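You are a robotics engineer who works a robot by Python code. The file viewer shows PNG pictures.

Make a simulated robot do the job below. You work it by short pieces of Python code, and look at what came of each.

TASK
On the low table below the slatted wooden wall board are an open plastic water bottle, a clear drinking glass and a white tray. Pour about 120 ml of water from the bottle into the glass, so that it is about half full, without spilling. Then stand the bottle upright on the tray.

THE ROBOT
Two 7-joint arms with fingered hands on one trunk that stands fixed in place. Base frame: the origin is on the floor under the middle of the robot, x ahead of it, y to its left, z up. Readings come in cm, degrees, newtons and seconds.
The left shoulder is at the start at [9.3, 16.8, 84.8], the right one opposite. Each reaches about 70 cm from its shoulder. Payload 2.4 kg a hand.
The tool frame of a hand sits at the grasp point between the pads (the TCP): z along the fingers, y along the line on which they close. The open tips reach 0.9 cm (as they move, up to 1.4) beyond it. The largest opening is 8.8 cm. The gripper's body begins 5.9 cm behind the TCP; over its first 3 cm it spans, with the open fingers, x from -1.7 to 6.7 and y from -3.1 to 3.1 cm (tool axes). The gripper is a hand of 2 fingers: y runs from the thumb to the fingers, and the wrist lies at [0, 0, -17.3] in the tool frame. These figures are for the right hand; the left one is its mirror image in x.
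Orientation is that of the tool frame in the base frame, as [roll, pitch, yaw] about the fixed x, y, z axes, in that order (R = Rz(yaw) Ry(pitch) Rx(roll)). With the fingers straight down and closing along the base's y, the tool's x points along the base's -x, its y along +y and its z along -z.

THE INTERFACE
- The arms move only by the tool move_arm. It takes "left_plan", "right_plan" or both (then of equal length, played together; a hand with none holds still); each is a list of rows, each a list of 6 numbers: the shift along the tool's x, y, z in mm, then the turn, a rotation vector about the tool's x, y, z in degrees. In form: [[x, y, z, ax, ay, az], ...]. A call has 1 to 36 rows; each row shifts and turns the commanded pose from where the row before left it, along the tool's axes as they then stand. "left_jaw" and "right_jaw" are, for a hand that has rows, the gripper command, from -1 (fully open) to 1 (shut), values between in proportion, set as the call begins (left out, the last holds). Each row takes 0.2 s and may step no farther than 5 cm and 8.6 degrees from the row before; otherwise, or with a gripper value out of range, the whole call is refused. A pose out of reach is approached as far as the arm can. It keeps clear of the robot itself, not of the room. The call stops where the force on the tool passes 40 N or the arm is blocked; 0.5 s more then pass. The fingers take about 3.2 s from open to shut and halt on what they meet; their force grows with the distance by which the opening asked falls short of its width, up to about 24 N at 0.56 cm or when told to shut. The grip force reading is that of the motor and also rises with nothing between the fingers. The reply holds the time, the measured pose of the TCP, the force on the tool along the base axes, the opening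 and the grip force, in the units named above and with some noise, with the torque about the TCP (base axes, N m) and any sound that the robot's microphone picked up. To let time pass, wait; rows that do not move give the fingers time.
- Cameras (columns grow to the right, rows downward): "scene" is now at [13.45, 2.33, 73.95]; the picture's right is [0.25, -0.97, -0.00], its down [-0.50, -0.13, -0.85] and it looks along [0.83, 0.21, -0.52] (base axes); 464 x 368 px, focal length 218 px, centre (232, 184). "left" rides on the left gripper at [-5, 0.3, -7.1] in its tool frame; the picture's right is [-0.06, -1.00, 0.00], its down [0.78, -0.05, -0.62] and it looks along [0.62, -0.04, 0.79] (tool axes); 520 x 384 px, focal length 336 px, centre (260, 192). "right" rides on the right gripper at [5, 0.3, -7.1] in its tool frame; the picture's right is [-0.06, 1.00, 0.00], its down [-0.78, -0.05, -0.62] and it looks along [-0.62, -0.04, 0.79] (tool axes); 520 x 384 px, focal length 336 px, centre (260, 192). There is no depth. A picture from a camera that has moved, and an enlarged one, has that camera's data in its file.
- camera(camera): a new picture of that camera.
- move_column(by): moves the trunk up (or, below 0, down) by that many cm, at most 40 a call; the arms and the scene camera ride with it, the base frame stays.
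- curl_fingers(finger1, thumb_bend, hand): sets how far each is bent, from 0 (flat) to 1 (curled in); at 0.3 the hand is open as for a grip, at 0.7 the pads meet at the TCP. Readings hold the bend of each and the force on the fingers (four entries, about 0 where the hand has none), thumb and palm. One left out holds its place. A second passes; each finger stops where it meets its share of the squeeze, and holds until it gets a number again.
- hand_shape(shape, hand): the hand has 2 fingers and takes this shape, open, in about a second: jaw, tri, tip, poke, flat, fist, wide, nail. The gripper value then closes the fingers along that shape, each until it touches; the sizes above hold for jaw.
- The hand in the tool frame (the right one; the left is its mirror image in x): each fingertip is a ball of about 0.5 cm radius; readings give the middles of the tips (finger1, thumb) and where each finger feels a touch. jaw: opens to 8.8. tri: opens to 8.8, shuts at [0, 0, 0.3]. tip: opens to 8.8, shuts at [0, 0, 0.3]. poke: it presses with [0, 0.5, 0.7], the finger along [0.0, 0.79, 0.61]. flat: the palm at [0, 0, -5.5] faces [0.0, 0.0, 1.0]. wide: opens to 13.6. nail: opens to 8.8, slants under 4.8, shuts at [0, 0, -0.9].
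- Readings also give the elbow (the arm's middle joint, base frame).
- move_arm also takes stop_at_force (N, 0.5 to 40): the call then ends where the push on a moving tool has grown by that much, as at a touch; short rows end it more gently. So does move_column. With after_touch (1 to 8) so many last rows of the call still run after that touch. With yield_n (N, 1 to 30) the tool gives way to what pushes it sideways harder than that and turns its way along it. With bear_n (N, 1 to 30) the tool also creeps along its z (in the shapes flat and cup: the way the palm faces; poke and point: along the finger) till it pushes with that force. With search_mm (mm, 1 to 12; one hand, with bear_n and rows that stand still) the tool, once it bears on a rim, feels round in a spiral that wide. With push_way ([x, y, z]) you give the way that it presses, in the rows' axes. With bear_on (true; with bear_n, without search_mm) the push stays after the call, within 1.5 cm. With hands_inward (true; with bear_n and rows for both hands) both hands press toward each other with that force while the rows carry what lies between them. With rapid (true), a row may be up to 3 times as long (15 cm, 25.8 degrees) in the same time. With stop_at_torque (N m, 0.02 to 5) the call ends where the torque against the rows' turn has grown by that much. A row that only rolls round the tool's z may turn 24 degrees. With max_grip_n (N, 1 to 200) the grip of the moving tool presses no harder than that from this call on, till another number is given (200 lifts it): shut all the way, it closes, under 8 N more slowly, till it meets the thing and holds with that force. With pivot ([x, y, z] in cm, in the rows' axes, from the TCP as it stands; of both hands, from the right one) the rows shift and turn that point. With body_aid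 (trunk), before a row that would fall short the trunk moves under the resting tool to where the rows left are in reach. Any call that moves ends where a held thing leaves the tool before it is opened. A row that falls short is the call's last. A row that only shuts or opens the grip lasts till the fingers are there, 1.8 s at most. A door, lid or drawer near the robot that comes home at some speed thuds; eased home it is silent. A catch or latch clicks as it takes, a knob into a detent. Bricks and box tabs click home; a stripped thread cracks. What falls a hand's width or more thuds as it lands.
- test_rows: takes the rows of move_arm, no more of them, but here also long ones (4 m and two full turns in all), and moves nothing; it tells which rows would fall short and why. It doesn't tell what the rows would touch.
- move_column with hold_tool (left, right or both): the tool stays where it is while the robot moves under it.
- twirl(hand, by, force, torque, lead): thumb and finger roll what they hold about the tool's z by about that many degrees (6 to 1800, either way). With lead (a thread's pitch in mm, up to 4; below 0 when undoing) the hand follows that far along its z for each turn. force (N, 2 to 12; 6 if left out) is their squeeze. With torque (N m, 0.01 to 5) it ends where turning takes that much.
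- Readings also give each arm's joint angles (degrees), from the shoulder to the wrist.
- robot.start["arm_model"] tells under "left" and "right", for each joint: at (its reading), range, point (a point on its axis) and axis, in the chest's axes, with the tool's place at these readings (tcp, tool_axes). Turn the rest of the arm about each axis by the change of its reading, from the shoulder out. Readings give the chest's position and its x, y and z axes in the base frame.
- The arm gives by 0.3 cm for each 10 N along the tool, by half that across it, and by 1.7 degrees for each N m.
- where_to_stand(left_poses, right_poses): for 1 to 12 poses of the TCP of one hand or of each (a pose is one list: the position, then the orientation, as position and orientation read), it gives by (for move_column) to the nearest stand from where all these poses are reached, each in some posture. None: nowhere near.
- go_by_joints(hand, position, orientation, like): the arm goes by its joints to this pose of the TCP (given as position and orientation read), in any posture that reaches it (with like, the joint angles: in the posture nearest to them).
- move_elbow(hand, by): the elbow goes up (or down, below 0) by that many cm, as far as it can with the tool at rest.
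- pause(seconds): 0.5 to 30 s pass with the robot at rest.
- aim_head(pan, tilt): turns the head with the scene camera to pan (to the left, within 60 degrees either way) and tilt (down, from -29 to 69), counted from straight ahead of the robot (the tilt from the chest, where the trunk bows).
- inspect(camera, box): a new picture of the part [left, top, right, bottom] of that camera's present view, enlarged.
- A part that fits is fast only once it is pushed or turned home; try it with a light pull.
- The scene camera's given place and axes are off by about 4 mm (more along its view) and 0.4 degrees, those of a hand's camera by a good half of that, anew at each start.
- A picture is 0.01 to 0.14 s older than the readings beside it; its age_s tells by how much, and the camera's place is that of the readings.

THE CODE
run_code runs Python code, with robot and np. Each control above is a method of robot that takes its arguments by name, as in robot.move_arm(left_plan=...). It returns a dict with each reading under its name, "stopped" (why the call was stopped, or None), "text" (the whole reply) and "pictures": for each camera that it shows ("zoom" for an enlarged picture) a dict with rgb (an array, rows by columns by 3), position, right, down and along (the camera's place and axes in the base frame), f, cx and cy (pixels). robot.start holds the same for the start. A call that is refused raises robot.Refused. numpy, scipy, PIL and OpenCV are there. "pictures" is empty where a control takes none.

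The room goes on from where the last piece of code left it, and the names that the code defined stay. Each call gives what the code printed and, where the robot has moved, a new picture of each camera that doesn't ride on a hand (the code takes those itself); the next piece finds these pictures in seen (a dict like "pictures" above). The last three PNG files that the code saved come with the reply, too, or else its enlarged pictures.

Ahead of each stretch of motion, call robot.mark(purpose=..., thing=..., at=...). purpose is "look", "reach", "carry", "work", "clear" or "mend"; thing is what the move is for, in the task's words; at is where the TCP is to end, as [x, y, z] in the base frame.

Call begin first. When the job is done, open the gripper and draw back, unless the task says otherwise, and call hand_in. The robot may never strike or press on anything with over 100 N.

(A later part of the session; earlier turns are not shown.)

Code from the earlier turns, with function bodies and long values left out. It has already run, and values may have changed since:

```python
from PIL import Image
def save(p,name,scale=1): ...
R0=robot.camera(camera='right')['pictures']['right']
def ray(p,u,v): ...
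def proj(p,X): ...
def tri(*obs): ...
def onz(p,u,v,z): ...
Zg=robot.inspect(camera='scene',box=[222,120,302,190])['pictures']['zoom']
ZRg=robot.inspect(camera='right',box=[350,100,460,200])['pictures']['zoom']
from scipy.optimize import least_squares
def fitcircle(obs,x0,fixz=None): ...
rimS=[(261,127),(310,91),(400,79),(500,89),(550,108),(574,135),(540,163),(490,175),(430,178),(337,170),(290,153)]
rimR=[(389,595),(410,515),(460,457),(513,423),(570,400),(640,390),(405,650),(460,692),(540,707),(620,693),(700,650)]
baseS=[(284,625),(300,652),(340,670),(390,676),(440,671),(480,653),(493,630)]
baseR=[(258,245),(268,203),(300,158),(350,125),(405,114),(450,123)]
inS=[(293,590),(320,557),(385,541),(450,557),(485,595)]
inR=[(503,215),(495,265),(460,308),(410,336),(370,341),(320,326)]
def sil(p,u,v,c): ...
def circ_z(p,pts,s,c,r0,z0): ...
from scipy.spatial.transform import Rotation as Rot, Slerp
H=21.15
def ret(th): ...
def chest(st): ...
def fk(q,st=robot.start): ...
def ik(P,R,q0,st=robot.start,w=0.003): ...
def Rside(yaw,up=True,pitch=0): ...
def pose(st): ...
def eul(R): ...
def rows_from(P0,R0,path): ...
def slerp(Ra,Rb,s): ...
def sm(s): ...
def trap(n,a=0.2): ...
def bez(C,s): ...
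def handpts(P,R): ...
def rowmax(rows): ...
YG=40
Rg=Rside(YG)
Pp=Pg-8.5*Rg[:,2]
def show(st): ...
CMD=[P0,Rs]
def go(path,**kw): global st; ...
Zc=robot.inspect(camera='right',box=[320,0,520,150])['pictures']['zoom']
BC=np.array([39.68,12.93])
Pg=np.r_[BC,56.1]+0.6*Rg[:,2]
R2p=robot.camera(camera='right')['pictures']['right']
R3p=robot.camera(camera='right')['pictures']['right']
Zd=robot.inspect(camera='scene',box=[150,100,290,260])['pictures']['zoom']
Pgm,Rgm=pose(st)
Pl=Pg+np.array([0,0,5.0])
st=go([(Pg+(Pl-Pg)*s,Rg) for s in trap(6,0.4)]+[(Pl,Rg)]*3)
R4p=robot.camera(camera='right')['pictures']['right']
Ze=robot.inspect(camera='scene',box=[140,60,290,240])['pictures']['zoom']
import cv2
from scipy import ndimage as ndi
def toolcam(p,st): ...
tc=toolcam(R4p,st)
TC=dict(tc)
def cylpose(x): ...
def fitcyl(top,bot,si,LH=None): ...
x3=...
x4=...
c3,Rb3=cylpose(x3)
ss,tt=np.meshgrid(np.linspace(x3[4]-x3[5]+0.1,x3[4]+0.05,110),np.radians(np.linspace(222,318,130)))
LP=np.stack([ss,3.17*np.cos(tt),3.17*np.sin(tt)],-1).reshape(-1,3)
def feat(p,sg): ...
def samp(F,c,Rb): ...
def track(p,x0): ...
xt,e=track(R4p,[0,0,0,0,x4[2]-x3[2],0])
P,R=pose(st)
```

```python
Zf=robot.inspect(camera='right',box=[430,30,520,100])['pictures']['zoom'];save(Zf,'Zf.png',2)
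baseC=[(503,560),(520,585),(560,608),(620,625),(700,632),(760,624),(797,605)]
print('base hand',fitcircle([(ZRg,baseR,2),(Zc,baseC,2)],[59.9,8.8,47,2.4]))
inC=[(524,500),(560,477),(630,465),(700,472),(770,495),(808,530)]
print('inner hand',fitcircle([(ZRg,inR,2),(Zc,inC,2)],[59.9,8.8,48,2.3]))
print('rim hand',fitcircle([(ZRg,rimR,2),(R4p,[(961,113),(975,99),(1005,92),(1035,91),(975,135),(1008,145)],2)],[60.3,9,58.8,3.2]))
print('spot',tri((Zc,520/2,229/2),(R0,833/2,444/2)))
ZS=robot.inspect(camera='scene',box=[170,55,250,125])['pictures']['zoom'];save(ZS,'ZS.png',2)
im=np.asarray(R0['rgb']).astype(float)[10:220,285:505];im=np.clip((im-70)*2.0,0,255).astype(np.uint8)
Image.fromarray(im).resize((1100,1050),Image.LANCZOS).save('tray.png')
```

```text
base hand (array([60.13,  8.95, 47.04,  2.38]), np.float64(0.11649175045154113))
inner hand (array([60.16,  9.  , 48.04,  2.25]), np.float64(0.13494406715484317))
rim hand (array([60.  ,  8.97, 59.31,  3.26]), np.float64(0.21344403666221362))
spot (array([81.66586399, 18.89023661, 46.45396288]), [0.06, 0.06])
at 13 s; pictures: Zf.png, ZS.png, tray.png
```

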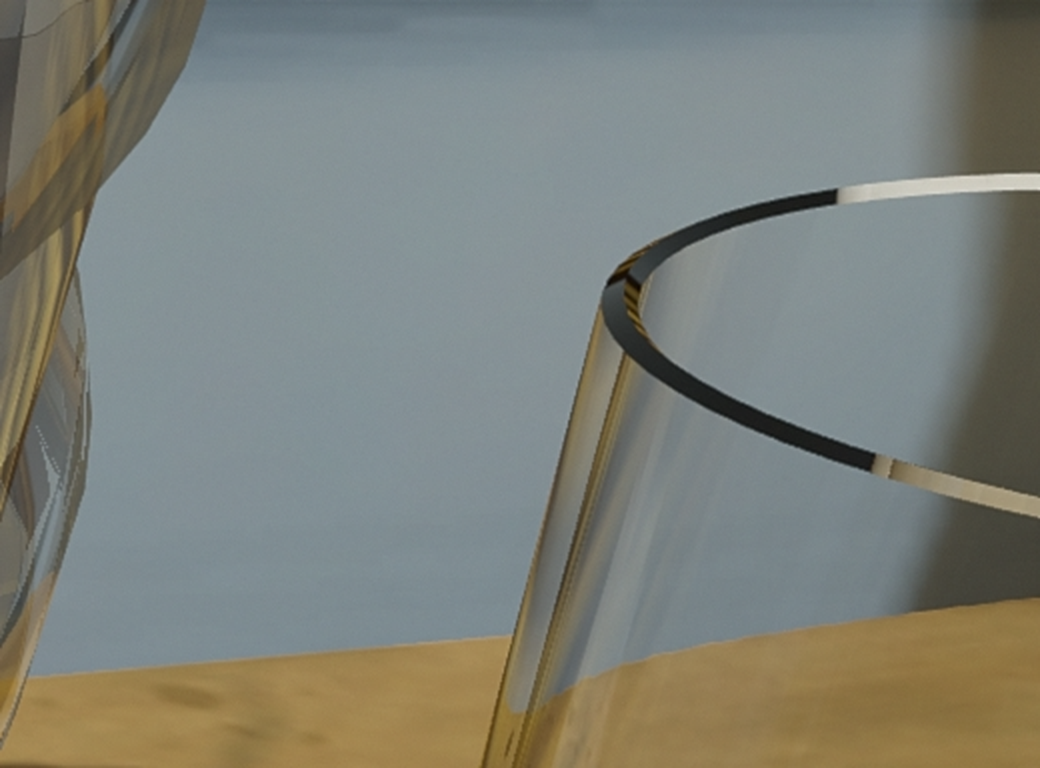

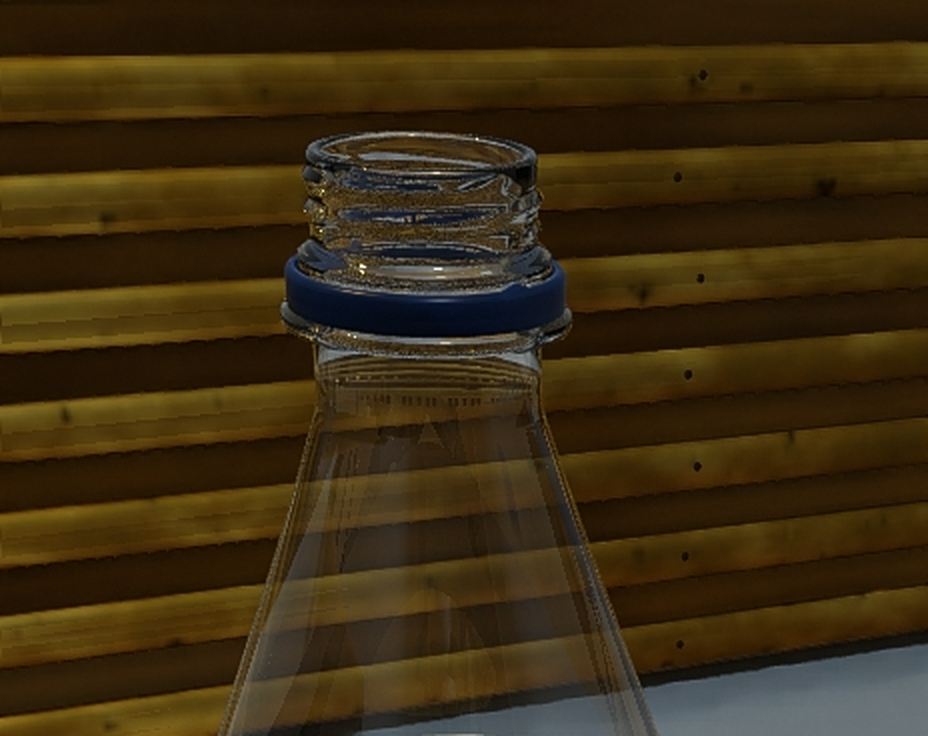

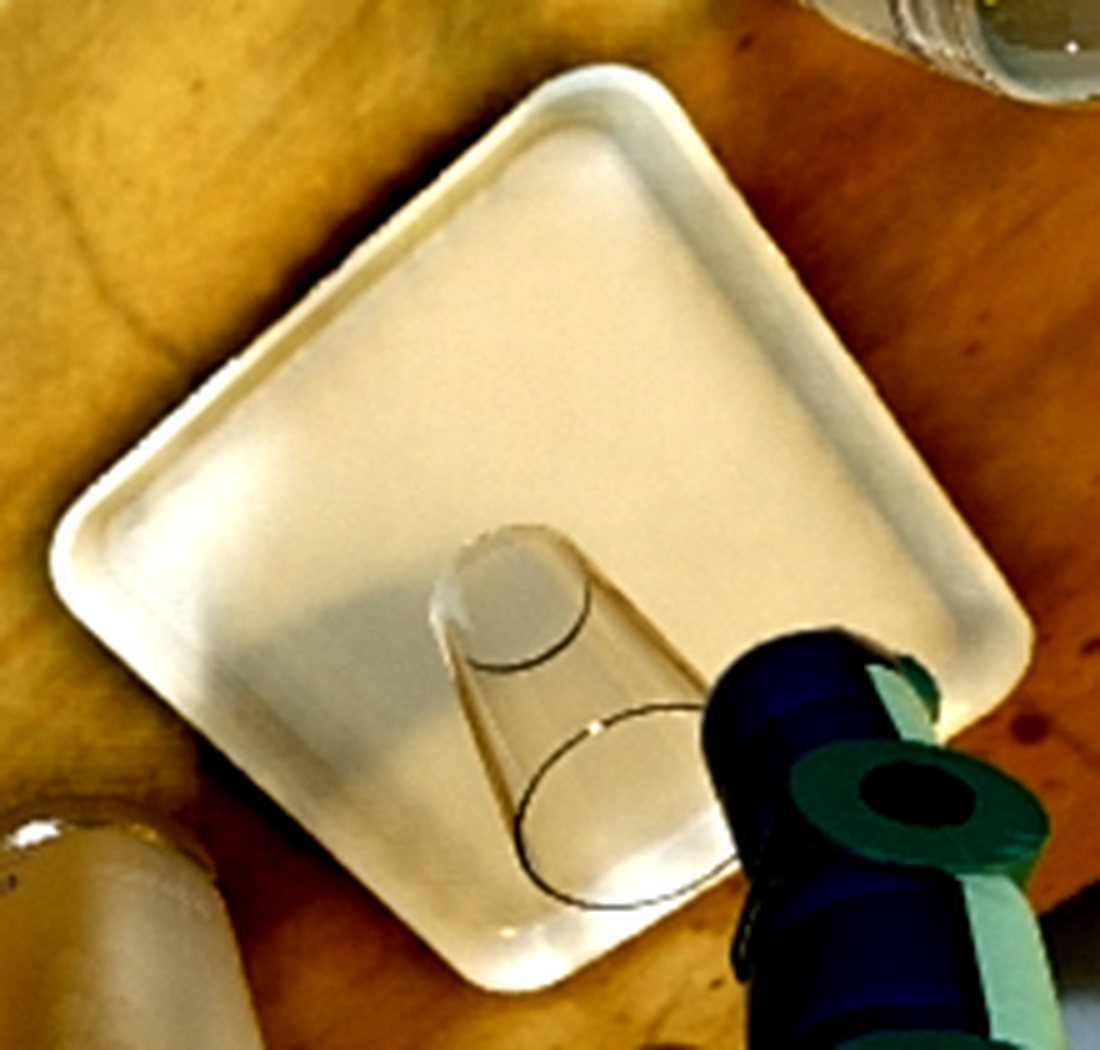

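```python
GC=np.array([60.1,8.97]);GZ=59.2;FC=np.array([72.8,-4.55])
def bottle_tool(xt):
    Rb=Rot.from_rotvec(np.radians(xt[3:])).as_matrix()
    a=Rb[:,0];c=np.array([0,0,-0.37])+xt[:3]
    return c+a*11.5,a     # mouth centre, axis (tool frame)
Mt,At=bottle_tool(xt);print(Mt,At)
YP=-3
def Rpour(roll,yaw=YP):
    R1=Rside(yaw);return Rot.from_rotvec(-R1[:,2]*np.radians(roll)).as_matrix()@R1
def lipoff(R):
    a=R@At;d=np.array([0,0,-1.])+a*a[2];d/=np.linalg.norm(d);return R@Mt+1.2*d
def pourpose(roll,back,up):
    R=Rpour(roll);a=R@At;h=a[:2]/np.linalg.norm(a[:2])
    return np.r_[GC-back*h,GZ+up]-lipoff(R),R
oh=np.array([0,1.5,12.8,13.8,18.95,19.4,19.6,20.0,20.2,H]);orr=np.array([3.0,3.17,3.17,3.06,1.26,1.26,1.62,1.55,1.3,1.25])
def bottlepts(P,R):
    h=np.r_[np.linspace(0,H,60),19.6];r=np.interp(h,oh,orr);th=np.linspace(0,2*np.pi,36,endpoint=False)
    e1=np.cross(At,[0,0,1.]);e1/=np.linalg.norm(e1);e2=np.cross(At,e1)
    X=(Mt+np.outer(h-H,At))[:,None,:]+r[:,None,None]*(np.cos(th)[:,None]*e1+np.sin(th)[:,None]*e2)[None]
    F=np.array([[0,4.6,0.3],[0,-4.6,0.3],[0,5,-3],[0,-5,-3],[6.7,0,-7]])
    return P+np.r_[X.reshape(-1,3),F]@R.T
def clear(P,R):
    X=bottlepts(P,R)
    def cyl(c,r,top):
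        dr=np.linalg.norm(X[:,:2]-c,axis=1)-r;dz=X[:,2]-top
        return np.min(np.where((dr<0)&(dz<0),np.maximum(dr,dz),np.hypot(np.maximum(dr,0),np.maximum(dz,0))))
    return np.round([cyl(GC,3.27,GZ),cyl(FC,5.8,78),X[:,2].min(),np.degrees(np.arccos((R@At)[2]))],1)
Ppre,Rpre=pourpose(64,1.8,3.2);print(Ppre)
path2=[(bez([Pl,[44,4,62],[53,-4.5,61],Ppre],s),Rpour(64*sm(s*0.85)/sm(0.85)*s**0.5,YG+(YP-YG)*s)) for s in trap(24,0.3)]
for P,R in path2[::2]+path2[-1:]: print(P.round(1),clear(P,R))
ext=[pourpose(r,1.2,1.9) for r in (74,80,88)]
for P,R in ext: print(P.round(1),clear(P,R))
rows=rows_from(CMD[0],CMD[1],path2+ext);print(rowmax(rows[:24]))
print(robot.test_rows(right_plan=rows)['text'])
```

```text
[ 1.12649016e+01  1.01334507e-02 -1.39438365e+00] [ 0.99590559  0.00163836 -0.09038462]
[61.0752257  -3.53243121 58.53142572]
[40.2 13.2 61.1] [13.6 27.  51.   5.2]
[40.6 12.3 61.2] [13.1 26.3 51.1  5.2]
[41.5 10.5 61.3] [11.9 24.8 51.2  5.2]
[43.1  7.8 61.4] [10.2 22.6 51.3  5.7]
[45.3  4.9 61.4] [ 8.4 19.2 51.2  8.7]
[47.7  2.2 61.2] [ 7.7 15.5 50.9 15.1]
[50.4 -0.  60.9] [ 7.3 12.1 50.7 24.1]
[53.2 -1.8 60.4] [ 6.4  9.5 50.6 34.7]
[56.1 -3.  59.8] [ 5.   7.3 50.9 46.1]
[58.5 -3.5 59.2] [ 3.7  5.4 51.2 55.4]
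[60.2 -3.6 58.8] [ 2.5  3.9 51.4 61.1]
[61.  -3.5 58.6] [ 2.   3.2 51.5 63.7]
[61.1 -3.5 58.5] [ 1.9  3.1 51.5 64. ]
[61.  -3.4 59.1] [ 1.   3.2 53.5 74. ]
[61.  -3.6 60.3] [ 1.2  3.2 55.4 79.9]
[61.  -3.6 61.9] [ 1.4  3.2 56.9 87.9]
(np.float64(18.4), np.float64(6.3))
every row is in reach
right fingertips at the last pose, as now bent (base frame): [[61.2, -3.7, 65.3], [61.3, -3.4, 58.8]]
at 13 s; pictures: scene
```

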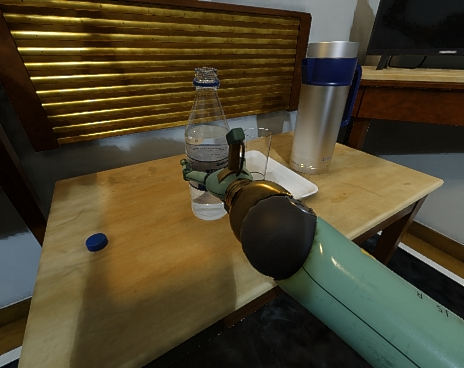

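```python
YP=-7
def Rpour(roll,yaw=None):
    R1=Rside(YP if yaw is None else yaw);return Rot.from_rotvec(-R1[:,2]*np.radians(roll)).as_matrix()@R1
Ppre,Rpre=pourpose(64,1.6,3.3)
path2=[(bez([Pl,[44,4,62],[52,-4.5,61],Ppre],s),Rpour(64*sm(s*0.85)/sm(0.85)*s**0.5,YG+(YP-YG)*s)) for s in trap(24,0.3)]
print(np.min([clear(P,R) for P,R in path2],0))
robot.mark(purpose='carry',thing='water bottle',at=[float(x) for x in Ppre])
st=go(path2+[path2[-1]]*2,max_grip_n=19,right_jaw=1);show(st)
R5p=robot.camera(camera='right')['pictures']['right'];save(R5p,'R5.png',2)
xt5,e=track(R5p,xt);print('track',xt5.round(2),e)
Zh=robot.inspect(camera='scene',box=[225,85,365,200])['pictures']['zoom'];save(Zh,'Zh.png',2)
P,R=pose(st);M5,A5=bottle_tool(xt5);print('mouth',P+R@M5,proj(Zh,P+R@M5)*2,'rim',proj(Zh,np.r_[GC,GZ])*2,P-Ppre)
```

```text
[ 1.8  4.  50.7  5.2]
stopped None
  time_s 17.9
  right_position [60.08, -3.24, 58.65]
  right_orientation [89.6, -26.0, 83.2]
  right_force [0.5, 0.7, -5.2]
  right_wrist_torque [0.05, 0.04, -0.03]
  right_opening 5.12
  right_grip_force 19.6
  right_finger forces [17.2, 0.1, 0.1, 0.0, 20.8, 0.0]
  right_fingertips [[-0.06, 3.0, 0.48], [0.04, -3.35, 0.32]]
  right_joint angles [44.9, 5.4, -47.8, 72.9, -67.7, -49.6, 117.7]
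  right_elbow [23.39, -17.29, 61.77]
  chest position [7.71, 0.17, 85.3]
{'left_mean force': [0.34, -0.08, 0.25], 'right_mean force': [-0.47, -0.25, -4.35], 'right_touch': [[0.11, 2.81, 0.26], [0.06, -3.21, 0.25]], "right joints allow a turn about the tool's z of": [60.0, -340.0]}
track [-0.23 -0.13 -0.03  0.73  6.14  0.46] 0.6561175116263729
mouth [59.65824777  6.97143594 63.52124651] [283.41593527 165.78440156] rim [215.86244451 289.34538147] [-0.12501593  0.13005026  0.01857428]
at 18 s; pictures: scene, R5.png, Zh.png
```

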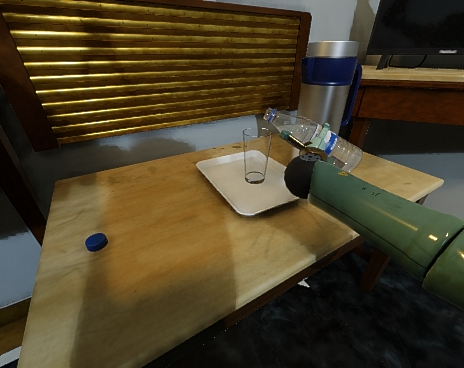

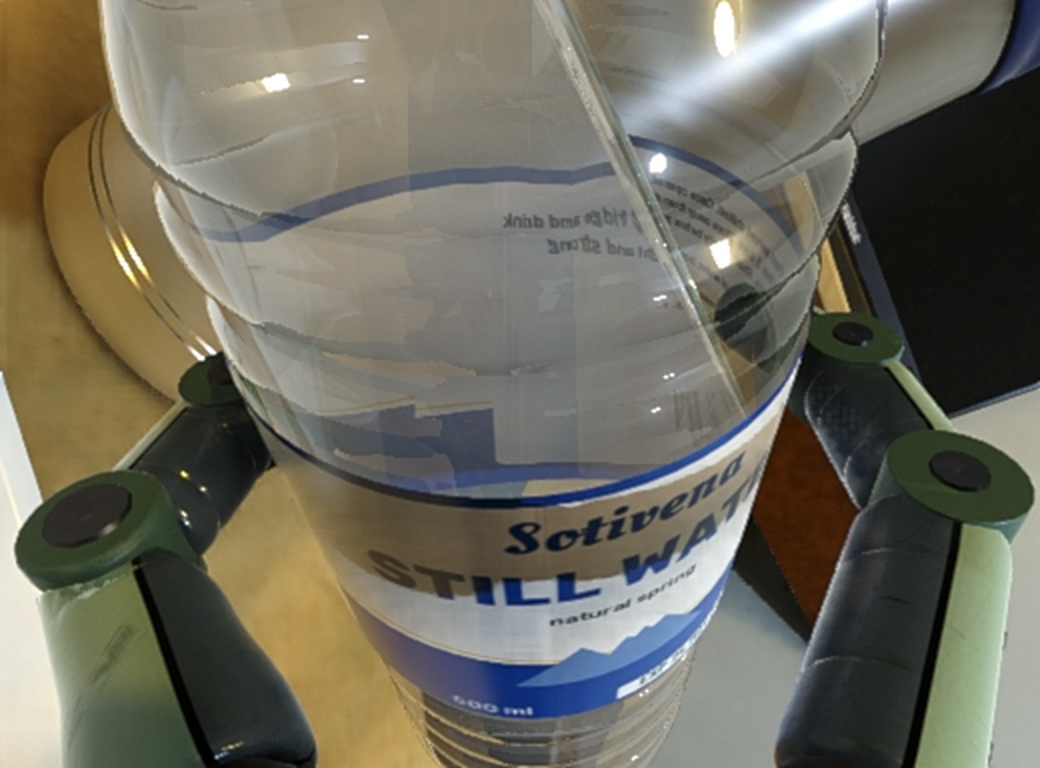

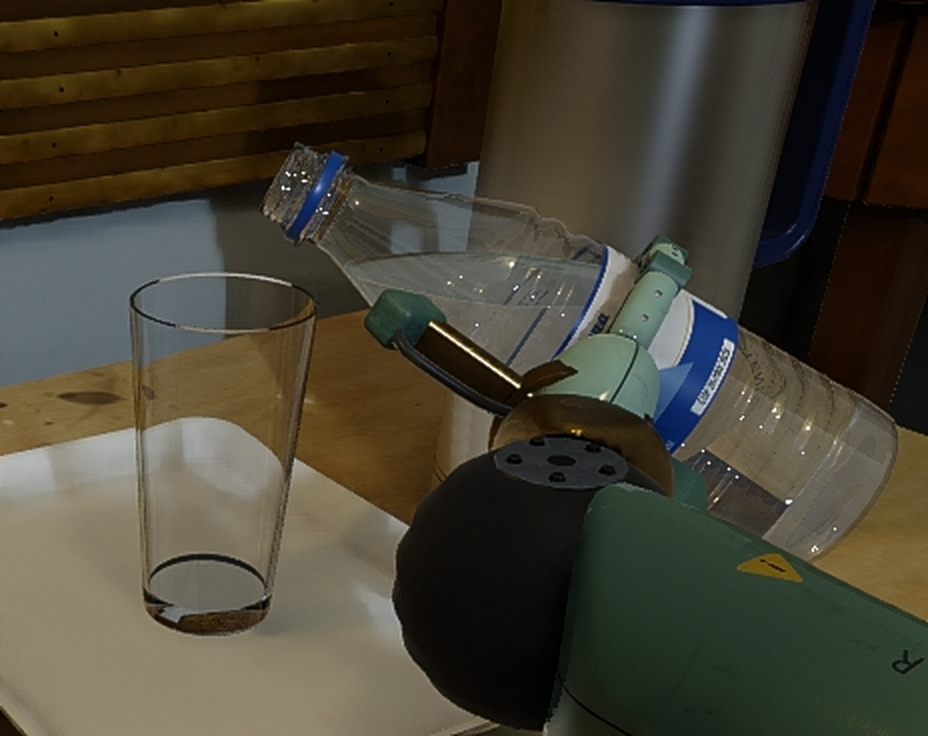

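```python
Mt,At=bottle_tool(xt5)
rolls=[65,66.6,68.6,70.6,72.4,73.9,75.1,76.1,76.9,77.6,78.2,78.7,79.0]
Pa,Ra=pourpose(64,1.6,3.3);dP=CMD[0]-Pa
path3=[]
for r in rolls:
    s=np.clip((r-64)/11,0,1)
    P,R=pourpose(r,1.6-0.5*s,3.3-1.4*s);path3.append((P+dP*(1-s),R))
print([clear(P,R) for P,R in path3])
robot.mark(purpose='work',thing='pour water from the bottle into the glass',at=[float(x) for x in pourpose(83,1.1,1.9)[0]])
st=go(path3)
Zi=robot.inspect(camera='scene',box=[215,105,315,190])['pictures']['zoom']
show(st);save(Zi,'Zi.png',2)
```

```text
[array([ 1.7,  4. , 51.6, 64.7]), array([ 1.6,  4. , 52. , 66.2]), array([ 1.5,  4. , 52.4, 68.2]), array([ 1.3,  4. , 52.8, 70.2]), array([ 1.2,  3.9, 53.2, 72. ]), array([ 1.1,  3.9, 53.5, 73.5]), array([ 1. ,  3.9, 53.8, 74.7]), array([ 1.1,  3.9, 54.1, 75.7]), array([ 1.1,  3.9, 54.4, 76.5]), array([ 1.1,  3.9, 54.7, 77.2]), array([ 1.2,  3.9, 54.9, 77.8]), array([ 1.2,  3.9, 55. , 78.3]), array([ 1.2,  3.9, 55.1, 78.6])]
stopped None
  time_s 20.9
  right_position [60.29, -3.44, 60.32]
  right_orientation [89.8, -10.8, 83.0]
  right_force [-0.4, 0.2, -3.8]
  right_wrist_torque [0.08, -0.03, 0.02]
  right_opening 5.11
  right_grip_force 19.1
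  right_finger forces [17.9, 0.0, 0.0, 0.1, 21.7, 0.0]
  right_fingertips [[-0.06, 3.0, 0.48], [0.04, -3.35, 0.32]]
  right_joint angles [47.1, 7.5, -50.3, 76.4, -62.2, -52.3, 99.4]
  right_elbow [24.22, -18.16, 62.34]
  chest position [7.7, 0.16, 85.35]
{'right_touch': [[0.02, 2.8, 0.21], [0.0, -3.1, 0.25]], "right joints allow a turn about the tool's z of": [80.0, -330.0]}
at 21 s; pictures: scene, Zi.png
```

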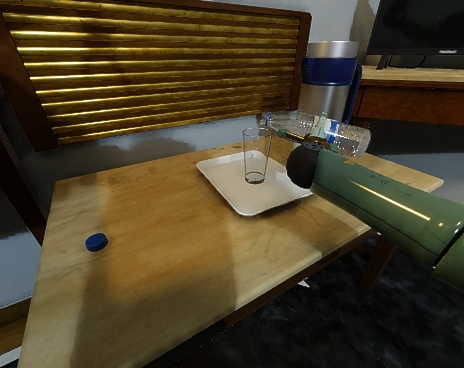

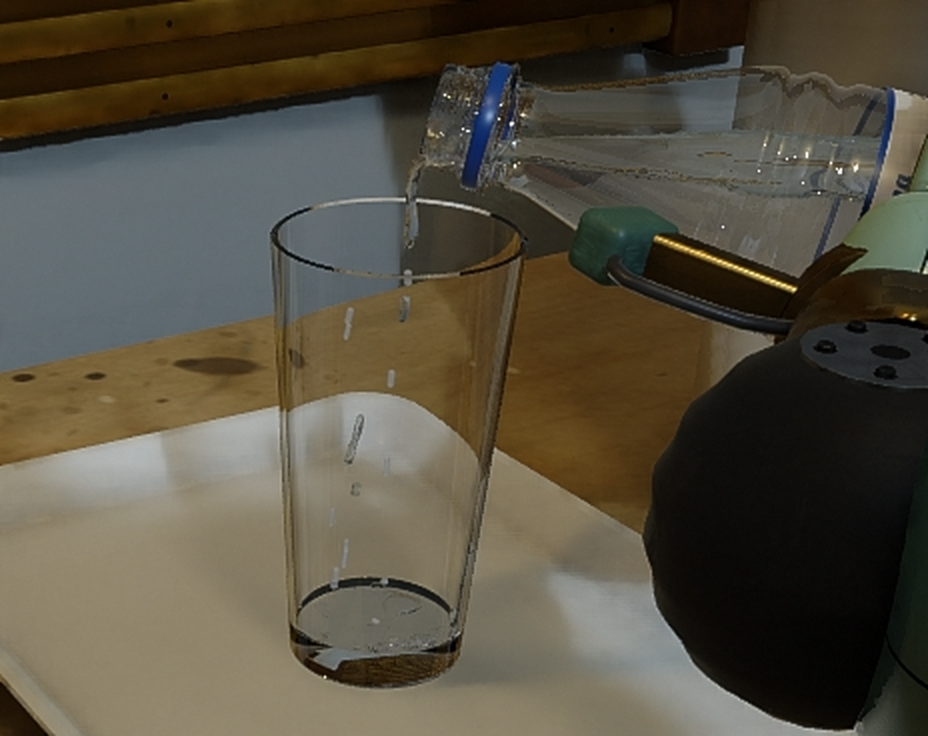

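```python
Zj=robot.inspect(camera='scene',box=[215,105,315,190])['pictures']['zoom']
st=go([pourpose(r,1.1+0.3*(r-79)/3.5,1.9-0.2*(r-79)/3.5) for r in (79.4,80,80.6,81.2,81.7,82.2,82.5)])
Zk=robot.inspect(camera='scene',box=[215,105,315,190])['pictures']['zoom']
show(st);save(Zj,'Zj.png',2);save(Zk,'Zk.png',2)
```

```text
stopped None
  time_s 26.4
  right_position [60.2, -3.71, 60.77]
  right_orientation [89.7, -7.6, 83.1]
  right_force [0.1, 0.7, -3.6]
  right_wrist_torque [0.06, 0.02, 0.02]
  right_opening 5.11
  right_grip_force 18.6
  right_finger forces [17.9, 0.1, 0.0, 0.0, 21.5, 0.1]
  right_fingertips [[-0.06, 3.0, 0.48], [0.04, -3.35, 0.32]]
  right_joint angles [47.2, 8.5, -50.4, 77.9, -61.0, -52.6, 95.3]
  right_elbow [24.58, -19.08, 62.32]
  chest position [7.7, 0.16, 85.35]
{'right_touch': [[0.0, 2.76, 0.33], [-0.05, -3.1, 0.23]], "right joints allow a turn about the tool's z of": [90.0, -320.0]}
at 26 s; pictures: scene, Zj.png, Zk.png
```

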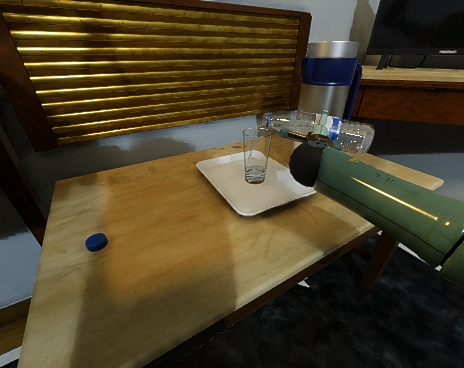

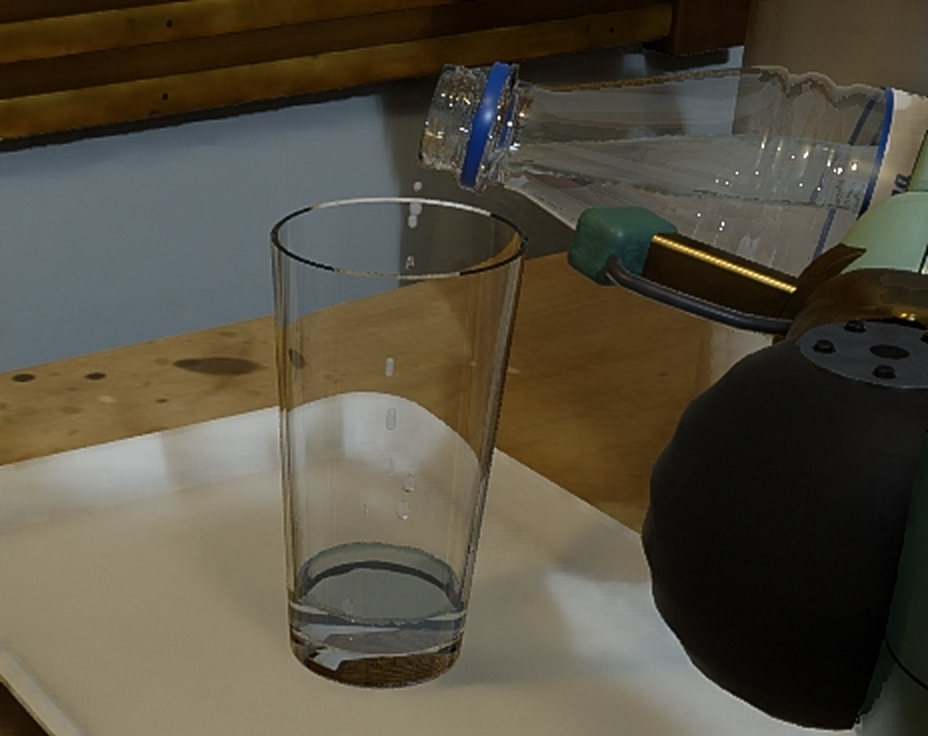

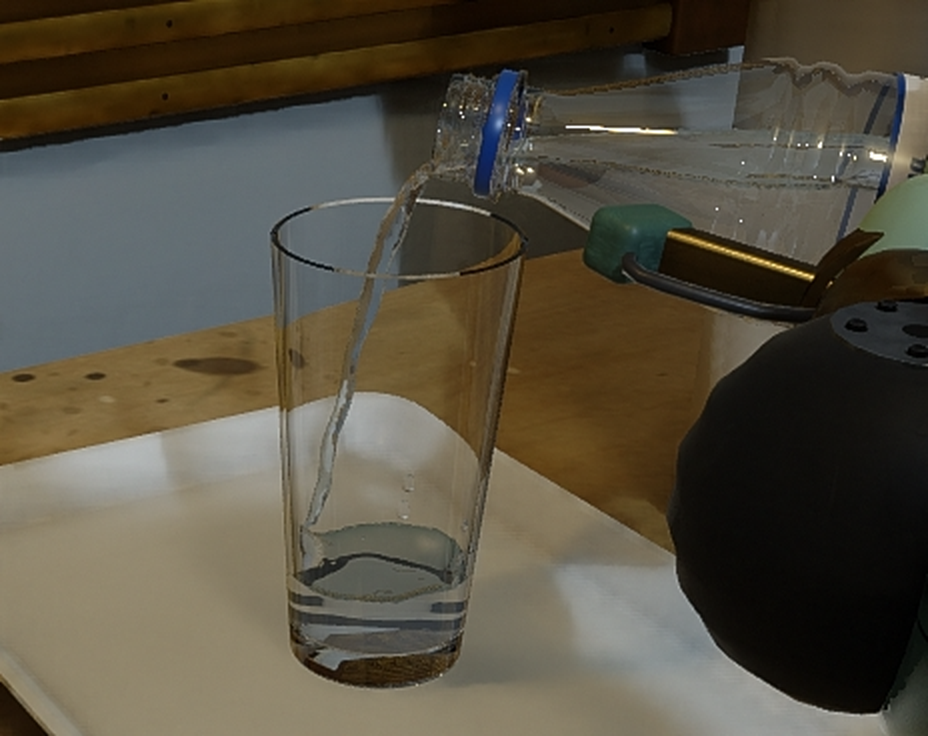

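```python
Zl=robot.inspect(camera='scene',box=[218,115,308,190])['pictures']['zoom']
def fitx(p,pts,z0,r0):
    def res(x):
        return [np.linalg.norm(onz(p,u/2,v/2,x[1])[:2]-[60.1,x[0]])-x[2] for u,v in pts]
    return least_squares(res,[8.8,z0,r0]).x
grim=fitx(Zg,rimS,58.8,3.2);gbase=fitx(Zg,baseS,46.8,2.4);gin=fitx(Zg,inS+[(390,629)],47.8,2.3);print(grim,gbase,gin)
def rin(z): return np.interp(z,[gbase[1],grim[1]],[gbase[2]-0.17,grim[2]-0.17])
def vol(z):
    a,b=rin(gin[1]),rin(z);return np.pi*(z-gin[1])/3*(a*a+a*b+b*b)
print('capacity',vol(grim[1]))
zs=np.linspace(gin[1],grim[1],300);vs=np.array([vol(z) for z in zs])
def scale_img(p,name):
    im=np.array(Image.fromarray(np.asarray(p['rgb']).astype(np.uint8)).resize((928,736),Image.LANCZOS))
    c=np.array([60.1,(grim[0]+gbase[0])/2]);d=c-p['position'][:2];d/=np.linalg.norm(d);out=[]
    for V in range(0,181,20):
        z=np.interp(V,vs,zs);uf,vf=proj(p,np.r_[c-d*rin(z),z])*2;ub,vb=proj(p,np.r_[c+d*rin(z),z])*2
        cv2.line(im,(int(uf)-8,int(vf)),(int(uf)+8,int(vf)),(255,0,0),1);cv2.putText(im,str(V),(int(uf)-190,int(vf)+5),0,0.5,(255,0,0),1);out.append((V,round(vf),round(vb)))
    Image.fromarray(im).save(name);print(out,'rim front',proj(p,np.r_[c-d*grim[2],grim[1]])*2)
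scale_img(Zl,'Zl.png')
```

```text
[ 8.65689152 58.82442758  3.25040581] [ 8.64234691 46.85593371  2.47549543] [ 8.6356933  47.86083108  2.14609889]
capacity 257.2987278528061
[(0, 644, 552), (20, 606, 513), (40, 569, 476), (60, 533, 439), (80, 498, 404), (100, 464, 370), (120, 430, 337), (140, 397, 305), (160, 365, 273), (180, 333, 242)] rim front [407.72108848 217.36567096]
at 30 s; pictures: Zl.png
```

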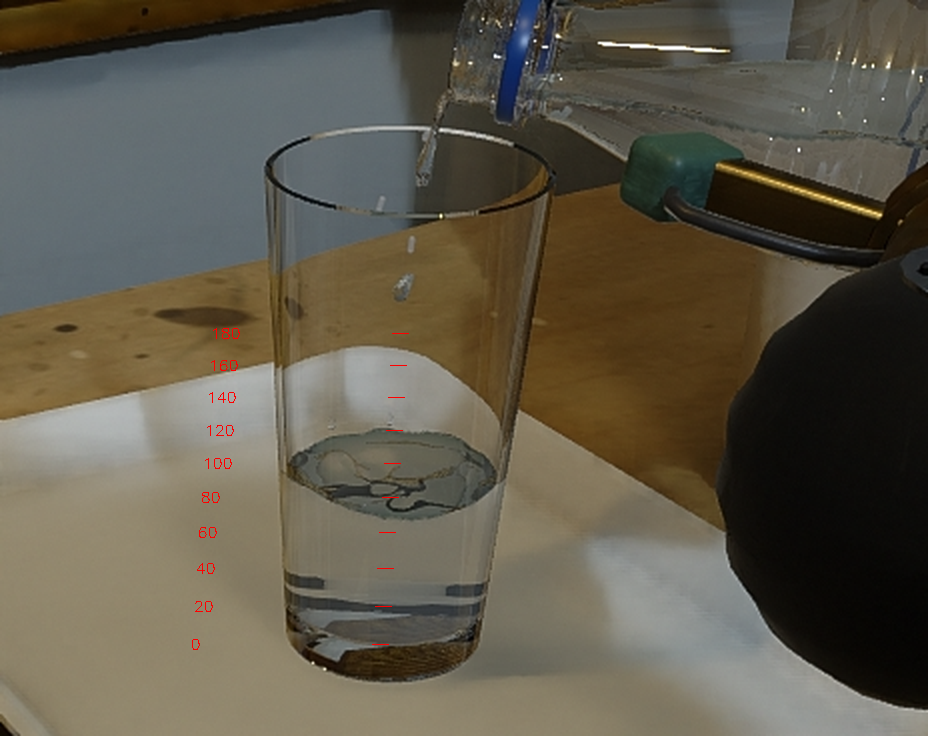

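```python
r_=robot.inspect(camera='scene',box=[218,115,308,190]);Zm=r_['pictures']['zoom'];print({k:v for k,v in r_.items() if k!='pictures'})
scale_img(Zm,'Zm.png')
```

```text
{'stopped': None, 'text': '4.91 times; it has an f, cx and cy of its own', '4.91 times; it has an f, cx and cy of its own': ''}
[(0, 644, 552), (20, 606, 513), (40, 569, 476), (60, 533, 440), (80, 498, 405), (100, 464, 370), (120, 430, 337), (140, 398, 305), (160, 365, 273), (180, 333, 242)] rim front [407.64907792 217.57151654]
at 34 s; pictures: Zm.png
```

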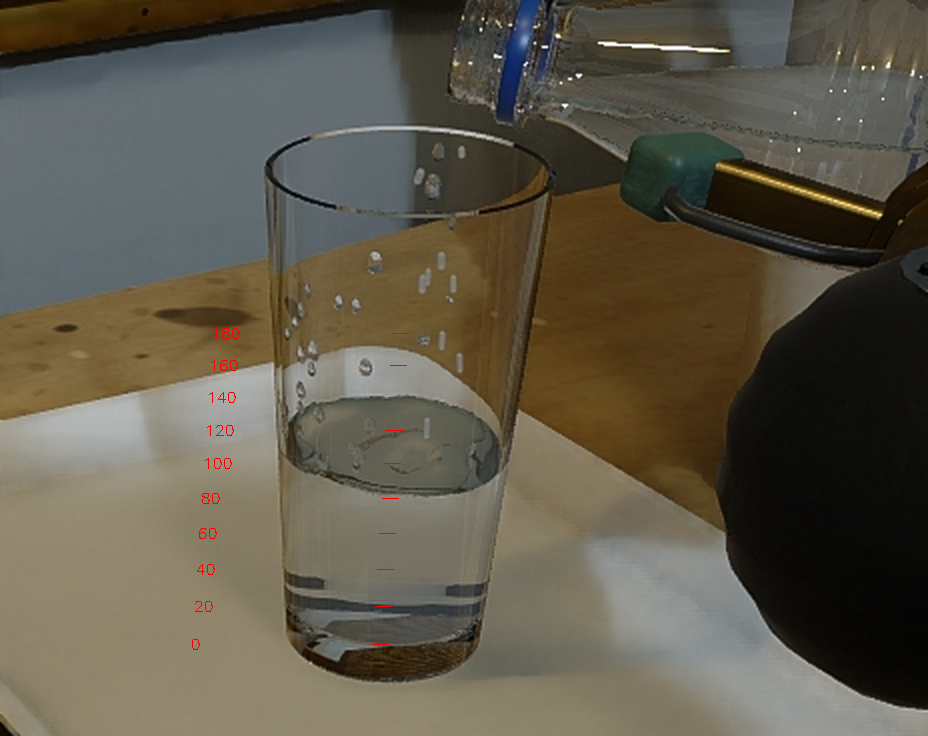

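```python
ths=np.arange(60,91,1.);rets=np.array([ret(t) for t in ths])
def sim(rolls,V,r0=82.5):
    seq=[r0]+list(rolls)
    for a,b in zip(seq[:-1],seq[1:]):
        for s in np.linspace(0.05,0.95,10):
            E=115+np.interp(82.1,ths,rets)-np.interp(a+(b-a)*s-0.4,ths,rets)-V
            V+=0.02*2*0.035/3.9*max(E,0)**1.5
    return V
upr=[83,83.7,84.4,84.8,85];back=[84.3,82.8,80.6,78,75.4,73,71.2,70.2]
res=[(n,sim(upr+[85]*n+back,92)) for n in range(0,20)];print(res)
n=min(res,key=lambda t:abs(t[1]-123))[0]
def pp(r):
    if r>=79: return pourpose(r,1.1+0.3*min(1,(r-79)/3.5),1.9-0.2*min(1,(r-79)/3.5))
    return pourpose(r,1.1,1.9+0.08*(79-r))
path4=[pp(r) for r in upr+[85]*n+back]
print(n,np.min([clear(P,R) for P,R in path4],0))
st=go(path4);show(st)
Zn=robot.inspect(camera='scene',box=[218,115,308,190])['pictures']['zoom'];scale_img(Zn,'Zn.png')
```

```text
[(0, np.float64(101.44012296216737)), (1, np.float64(103.35514040522006)), (2, np.float64(105.19113034381121)), (3, np.float64(106.95273441367974)), (4, np.float64(108.64325588486203)), (5, np.float64(110.26687628214663)), (6, np.float64(111.82687222918649)), (7, np.float64(113.3262630547098)), (8, np.float64(114.76848782345333)), (9, np.float64(116.15623944999332)), (10, np.float64(117.4919771053895)), (11, np.float64(118.77842369444087)), (12, np.float64(120.01824008468905)), (13, np.float64(121.2132288980294)), (14, np.float64(122.365583292264)), (15, np.float64(123.47755872278978)), (16, np.float64(124.55079184578113)), (17, np.float64(125.58698689999477)), (18, np.float64(126.58803625677025)), (19, np.float64(127.55532420191318))]
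15 [ 1.1  3.8 52.8 69.8]
stopped None
  time_s 44.1
  right_position [60.4, -3.2, 59.32]
  right_orientation [89.8, -19.4, 83.6]
  right_force [-0.4, 0.2, -2.8]
  right_wrist_torque [0.04, -0.03, 0.0]
  right_opening 5.11
  right_grip_force 19.3
  right_finger forces [18.6, 0.0, 0.0, 0.0, 21.1, 0.0]
  right_fingertips [[0.04, 3.01, 0.37], [0.04, -3.35, 0.32]]
  right_joint angles [45.9, 6.1, -48.7, 74.0, -65.5, -50.0, 110.0]
  right_elbow [23.71, -17.56, 61.83]
  chest position [7.69, 0.17, 85.35]
{'right_touch': [[0.03, 2.8, 0.26], [-0.04, -3.15, 0.17]], "right joints allow a turn about the tool's z of": [70.0, -330.0]}
[(0, 644, 552), (20, 606, 513), (40, 569, 476), (60, 533, 439), (80, 498, 404), (100, 464, 370), (120, 430, 337), (140, 397, 305), (160, 365, 273), (180, 333, 242)] rim front [407.72648416 217.40106457]
at 44 s; pictures: scene, Zn.png
```

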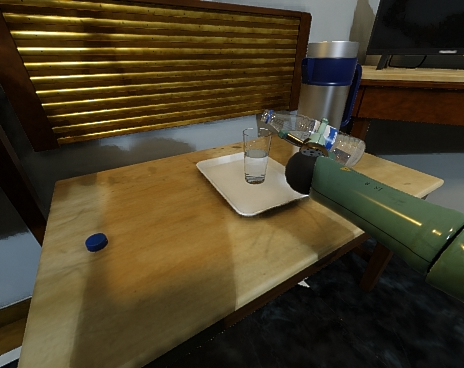

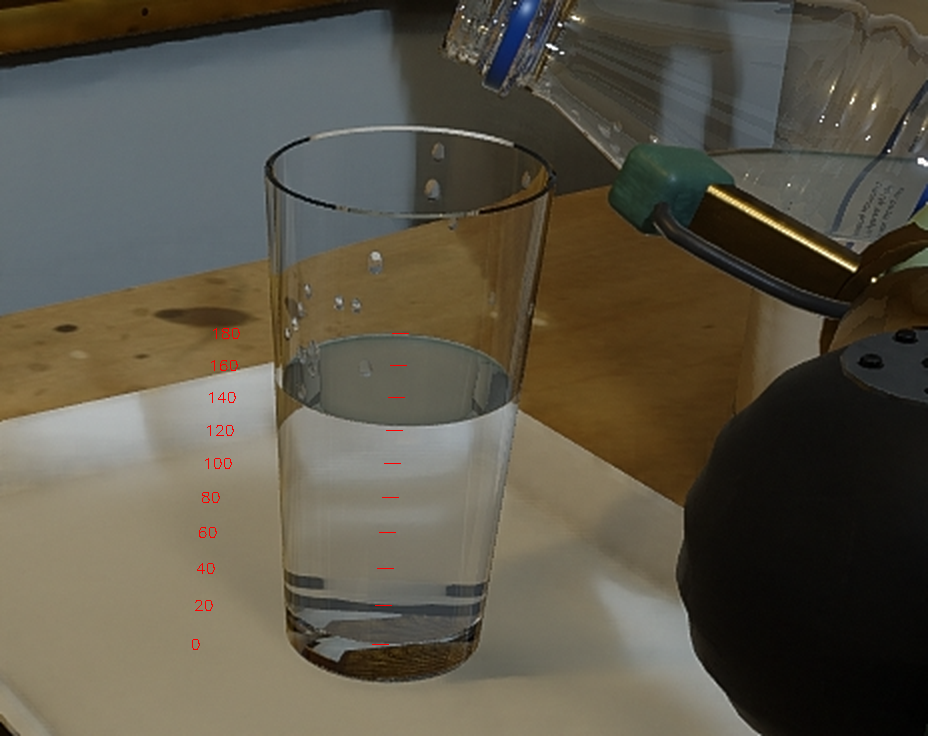

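```python
R6p=robot.camera(camera='right')['pictures']['right']
xt6,e=track(R6p,xt5);print('track',xt6.round(2),e)
Mt,At=bottle_tool(xt6)
T=lambda u,v,z=46.9:onz(R0,285+u/5,10+v/5,z)[:2]
e1=[T(520,160),T(130,510)];e2=[T(630,165),T(940,600)];print(e1,e2,T(105,555),T(500,930),T(955,640))
print('rim',T(530,90,48.3),T(70,505,48.3),T(670,90,48.3),T(1025,610,48.3))
def dl(e,c):
    d=e[1]-e[0];d=d/np.linalg.norm(d);w=c-e[0];return abs(d[0]*w[1]-d[1]*w[0])
for c in ([50.5,8.8],[51,8.8],[51.3,9.0],[51.6,8.8],[52,8.8]):
    c=np.array(c);print(c,round(dl(e1,c)-3,1),round(dl(e2,c)-3,1),round(np.linalg.norm(c-GC)-3.27-3.17,1))
def uprightR(yaw):
    R=Rside(yaw);a=R@At;v=np.cross(a,[0,0,1.]);return Rot.from_rotvec(v/np.linalg.norm(v)*np.arccos(a[2])).as_matrix()@R
def placepose(c,zb,yaw):
    R=uprightR(yaw);return np.r_[c,zb]-R@(Mt-At*(11.5+9.75)),R
PC=np.array([51.3,8.9]);YL=12
Pab,Rab=placepose(PC,49.0,YL);print(Pab)
Pc,Rc=CMD
path5=[(bez([Pc,Pc+[-5,-3,3],[49.5,0,63],Pab+[-1,-1,4.0],Pab],s),slerp(Rc,Rab,1-(1-s)**1.6)) for s in trap(22,0.3)]
for P,R in path5: print(P.round(1),clear(P,R),(P+R@(Mt-At*H)).round(1))
Pdn,_=placepose(PC,46.6,YL)
rows=rows_from(CMD[0],CMD[1],path5+[(Pdn,Rab),(Pdn-9*Rab[:,2],Rab)]);print(rowmax(rows[:22]))
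print(robot.test_rows(right_plan=rows)['text'])
```

```text
track [-0.21 -0.11 -0.03  0.75  5.22  0.65] 0.6635849844753975
[array([47.00713212,  7.25642007]), array([56.59090324, -2.97350016])] [array([47.31856723, 10.2630848 ]), array([61.2661428 , 23.01708417])] [58.0671275  -3.70865124] [74.1677493  11.25115339] [62.77547528 23.98293192]
rim [44.91997654  6.73184842] [55.65905719 -4.95874598] [45.13902382 10.32622354] [60.98477365 24.84170375]
[50.5  8.8] 0.6 0.2 3.2
[51.   8.8] 1.0 0.6 2.7
[51.3  9. ] 1.3 0.6 2.4
[51.6  8.8] 1.4 1.0 2.1
[52.   8.8] 1.7 1.2 1.7
[51.73017126  8.87999329 58.92754458]
[60.3 -3.3 59.2] [ 1.5  4.  52.8 69.1] [ 59.7 -12.4  55.6]
[60.  -3.4 59.4] [ 1.9  4.2 52.7 67.4] [ 59.4 -12.5  55.5]
[59.5 -3.6 59.7] [ 2.6  4.7 52.7 64.8] [ 59.  -12.5  55.4]
[58.8 -3.8 60. ] [ 3.5  5.4 52.6 61.1] [ 58.4 -12.4  55.2]
[57.9 -3.9 60.5] [ 4.4  6.3 52.4 56.5] [ 57.6 -12.   54.9]
[56.9 -3.8 60.9] [ 5.2  7.4 52.3 51. ] [ 56.6 -11.4  54.6]
[55.7 -3.3 61.4] [ 5.9  8.5 52.2 44.9] [ 55.5 -10.2  54.3]
[54.6 -2.6 61.7] [ 6.2  9.6 52.1 38.9] [54.4 -8.7 54. ]
[53.6 -1.6 62. ] [ 6.2 10.5 52.1 33.3] [53.5 -7.  53.7]
[52.8 -0.5 62.2] [ 6.1 11.3 52.1 28. ] [52.6 -5.  53.5]
[52.1  0.8 62.3] [ 5.8 12.  52.  23. ] [51.9 -3.  53.2]
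[51.6  2.1 62.3] [ 5.2 12.8 52.  18.4] [51.4 -1.  52.9]
[51.3  3.5 62.2] [ 4.6 13.7 51.9 14.2] [51.   1.1 52.6]
[51.1  4.8 61.9] [ 4.  14.4 51.7 10.5] [50.8  3.  52.2]
[51.   6.  61.6] [ 3.6 15.1 51.4  7.1] [50.7  4.8 51.8]
[51.1  7.1 61.1] [ 3.2 15.7 51.1  4.4] [50.8  6.4 51.3]
[51.3  7.8 60.6] [ 2.9 16.  50.6  2.4] [50.9  7.4 50.7]
[51.4  8.3 60. ] [ 2.7 16.  50.2  1.2] [51.   8.1 50.2]
[51.6  8.6 59.6] [ 2.5 16.  49.7  0.5] [51.1  8.6 49.8]
[51.7  8.8 59.2] [ 2.4 16.  49.4  0.1] [51.2  8.8 49.4]
[51.7  8.9 59. ] [ 2.4 16.  49.2  0. ] [51.3  8.9 49.2]
[51.7  8.9 58.9] [ 2.4 16.  49.1  0. ] [51.3  8.9 49.1]
(np.float64(14.3), np.float64(6.3))
every row is in reach
right fingertips at the last pose, as now bent (base frame): [[43.9, 4.1, 57.4], [42.4, 10.4, 57.3]]
at 44 s; pictures: scene
```

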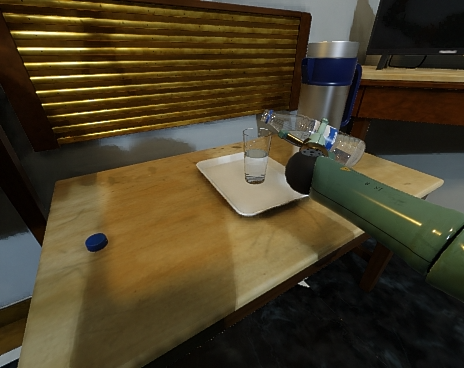

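```python
PC=np.array([51.4,8.6])
Pab,Rab=placepose(PC,48.9,YL)
path5=[(bez([Pc,Pc+[-5,-3,3],[49.5,0,63],Pab+[-1,-1,4.0],Pab],s),slerp(Rc,Rab,1-(1-s)**1.6)) for s in trap(22,0.3)]
robot.mark(purpose='carry',thing='water bottle onto the tray',at=[float(x) for x in placepose(PC,46.9,YL)[0]])
st=go(path5+[path5[-1]]*2);show(st)
R7p=robot.camera(camera='right')['pictures']['right'];save(R7p,'R7.png',2)
xt7,e=track(R7p,xt6);print('track',xt7.round(2),e)
M7,A7=bottle_tool(xt7);P,R=pose(st)
print('axis',R@A7,'base',P+R@(M7-A7*21.25),'err',P-Pab)
Zo=robot.inspect(camera='scene',box=[170,80,320,225])['pictures']['zoom'];save(Zo,'Zo.png',2)
print(proj(Zo,P+R@M7)*2,proj(Zo,P+R@(M7-A7*21.25))*2)
```

```text
stopped None
  time_s 48.9
  right_position [51.67, 8.6, 58.94]
  right_orientation [168.4, -84.5, 23.8]
  right_force [0.4, -0.2, -3.8]
  right_wrist_torque [0.04, -0.01, 0.0]
  right_opening 5.15
  right_grip_force 18.8
  right_finger forces [20.4, 0.0, 0.0, 0.0, 20.2, 0.0]
  right_fingertips [[0.0, 3.11, 0.35], [-0.01, -3.31, 0.29]]
  right_joint angles [27.0, -7.0, -41.0, 88.3, -62.2, -33.4, 151.2]
  right_elbow [16.09, -11.68, 59.0]
  chest position [7.66, 0.2, 85.29]
{'left_mean force': [0.11, -0.39, 0.37], 'right_mean force': [0.45, -0.36, -2.62], 'right_touch': [[-0.06, 2.91, 0.31], [-0.01, -3.1, 0.24]], "right joints allow a turn about the tool's z of": [20.0, -360.0]}
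track [-0.26 -0.05 -0.02  0.54  5.93  0.24] 0.37094264344968786
axis [-0.01230633  0.01234056  0.99984812] base [51.38030958  8.43959431 48.96590265] err [-0.16017126  0.02000671  0.11245542]
[505.37477526  -4.91658719] [486.3587954  562.25760544]
at 49 s; pictures: scene, R7.png, Zo.png
```

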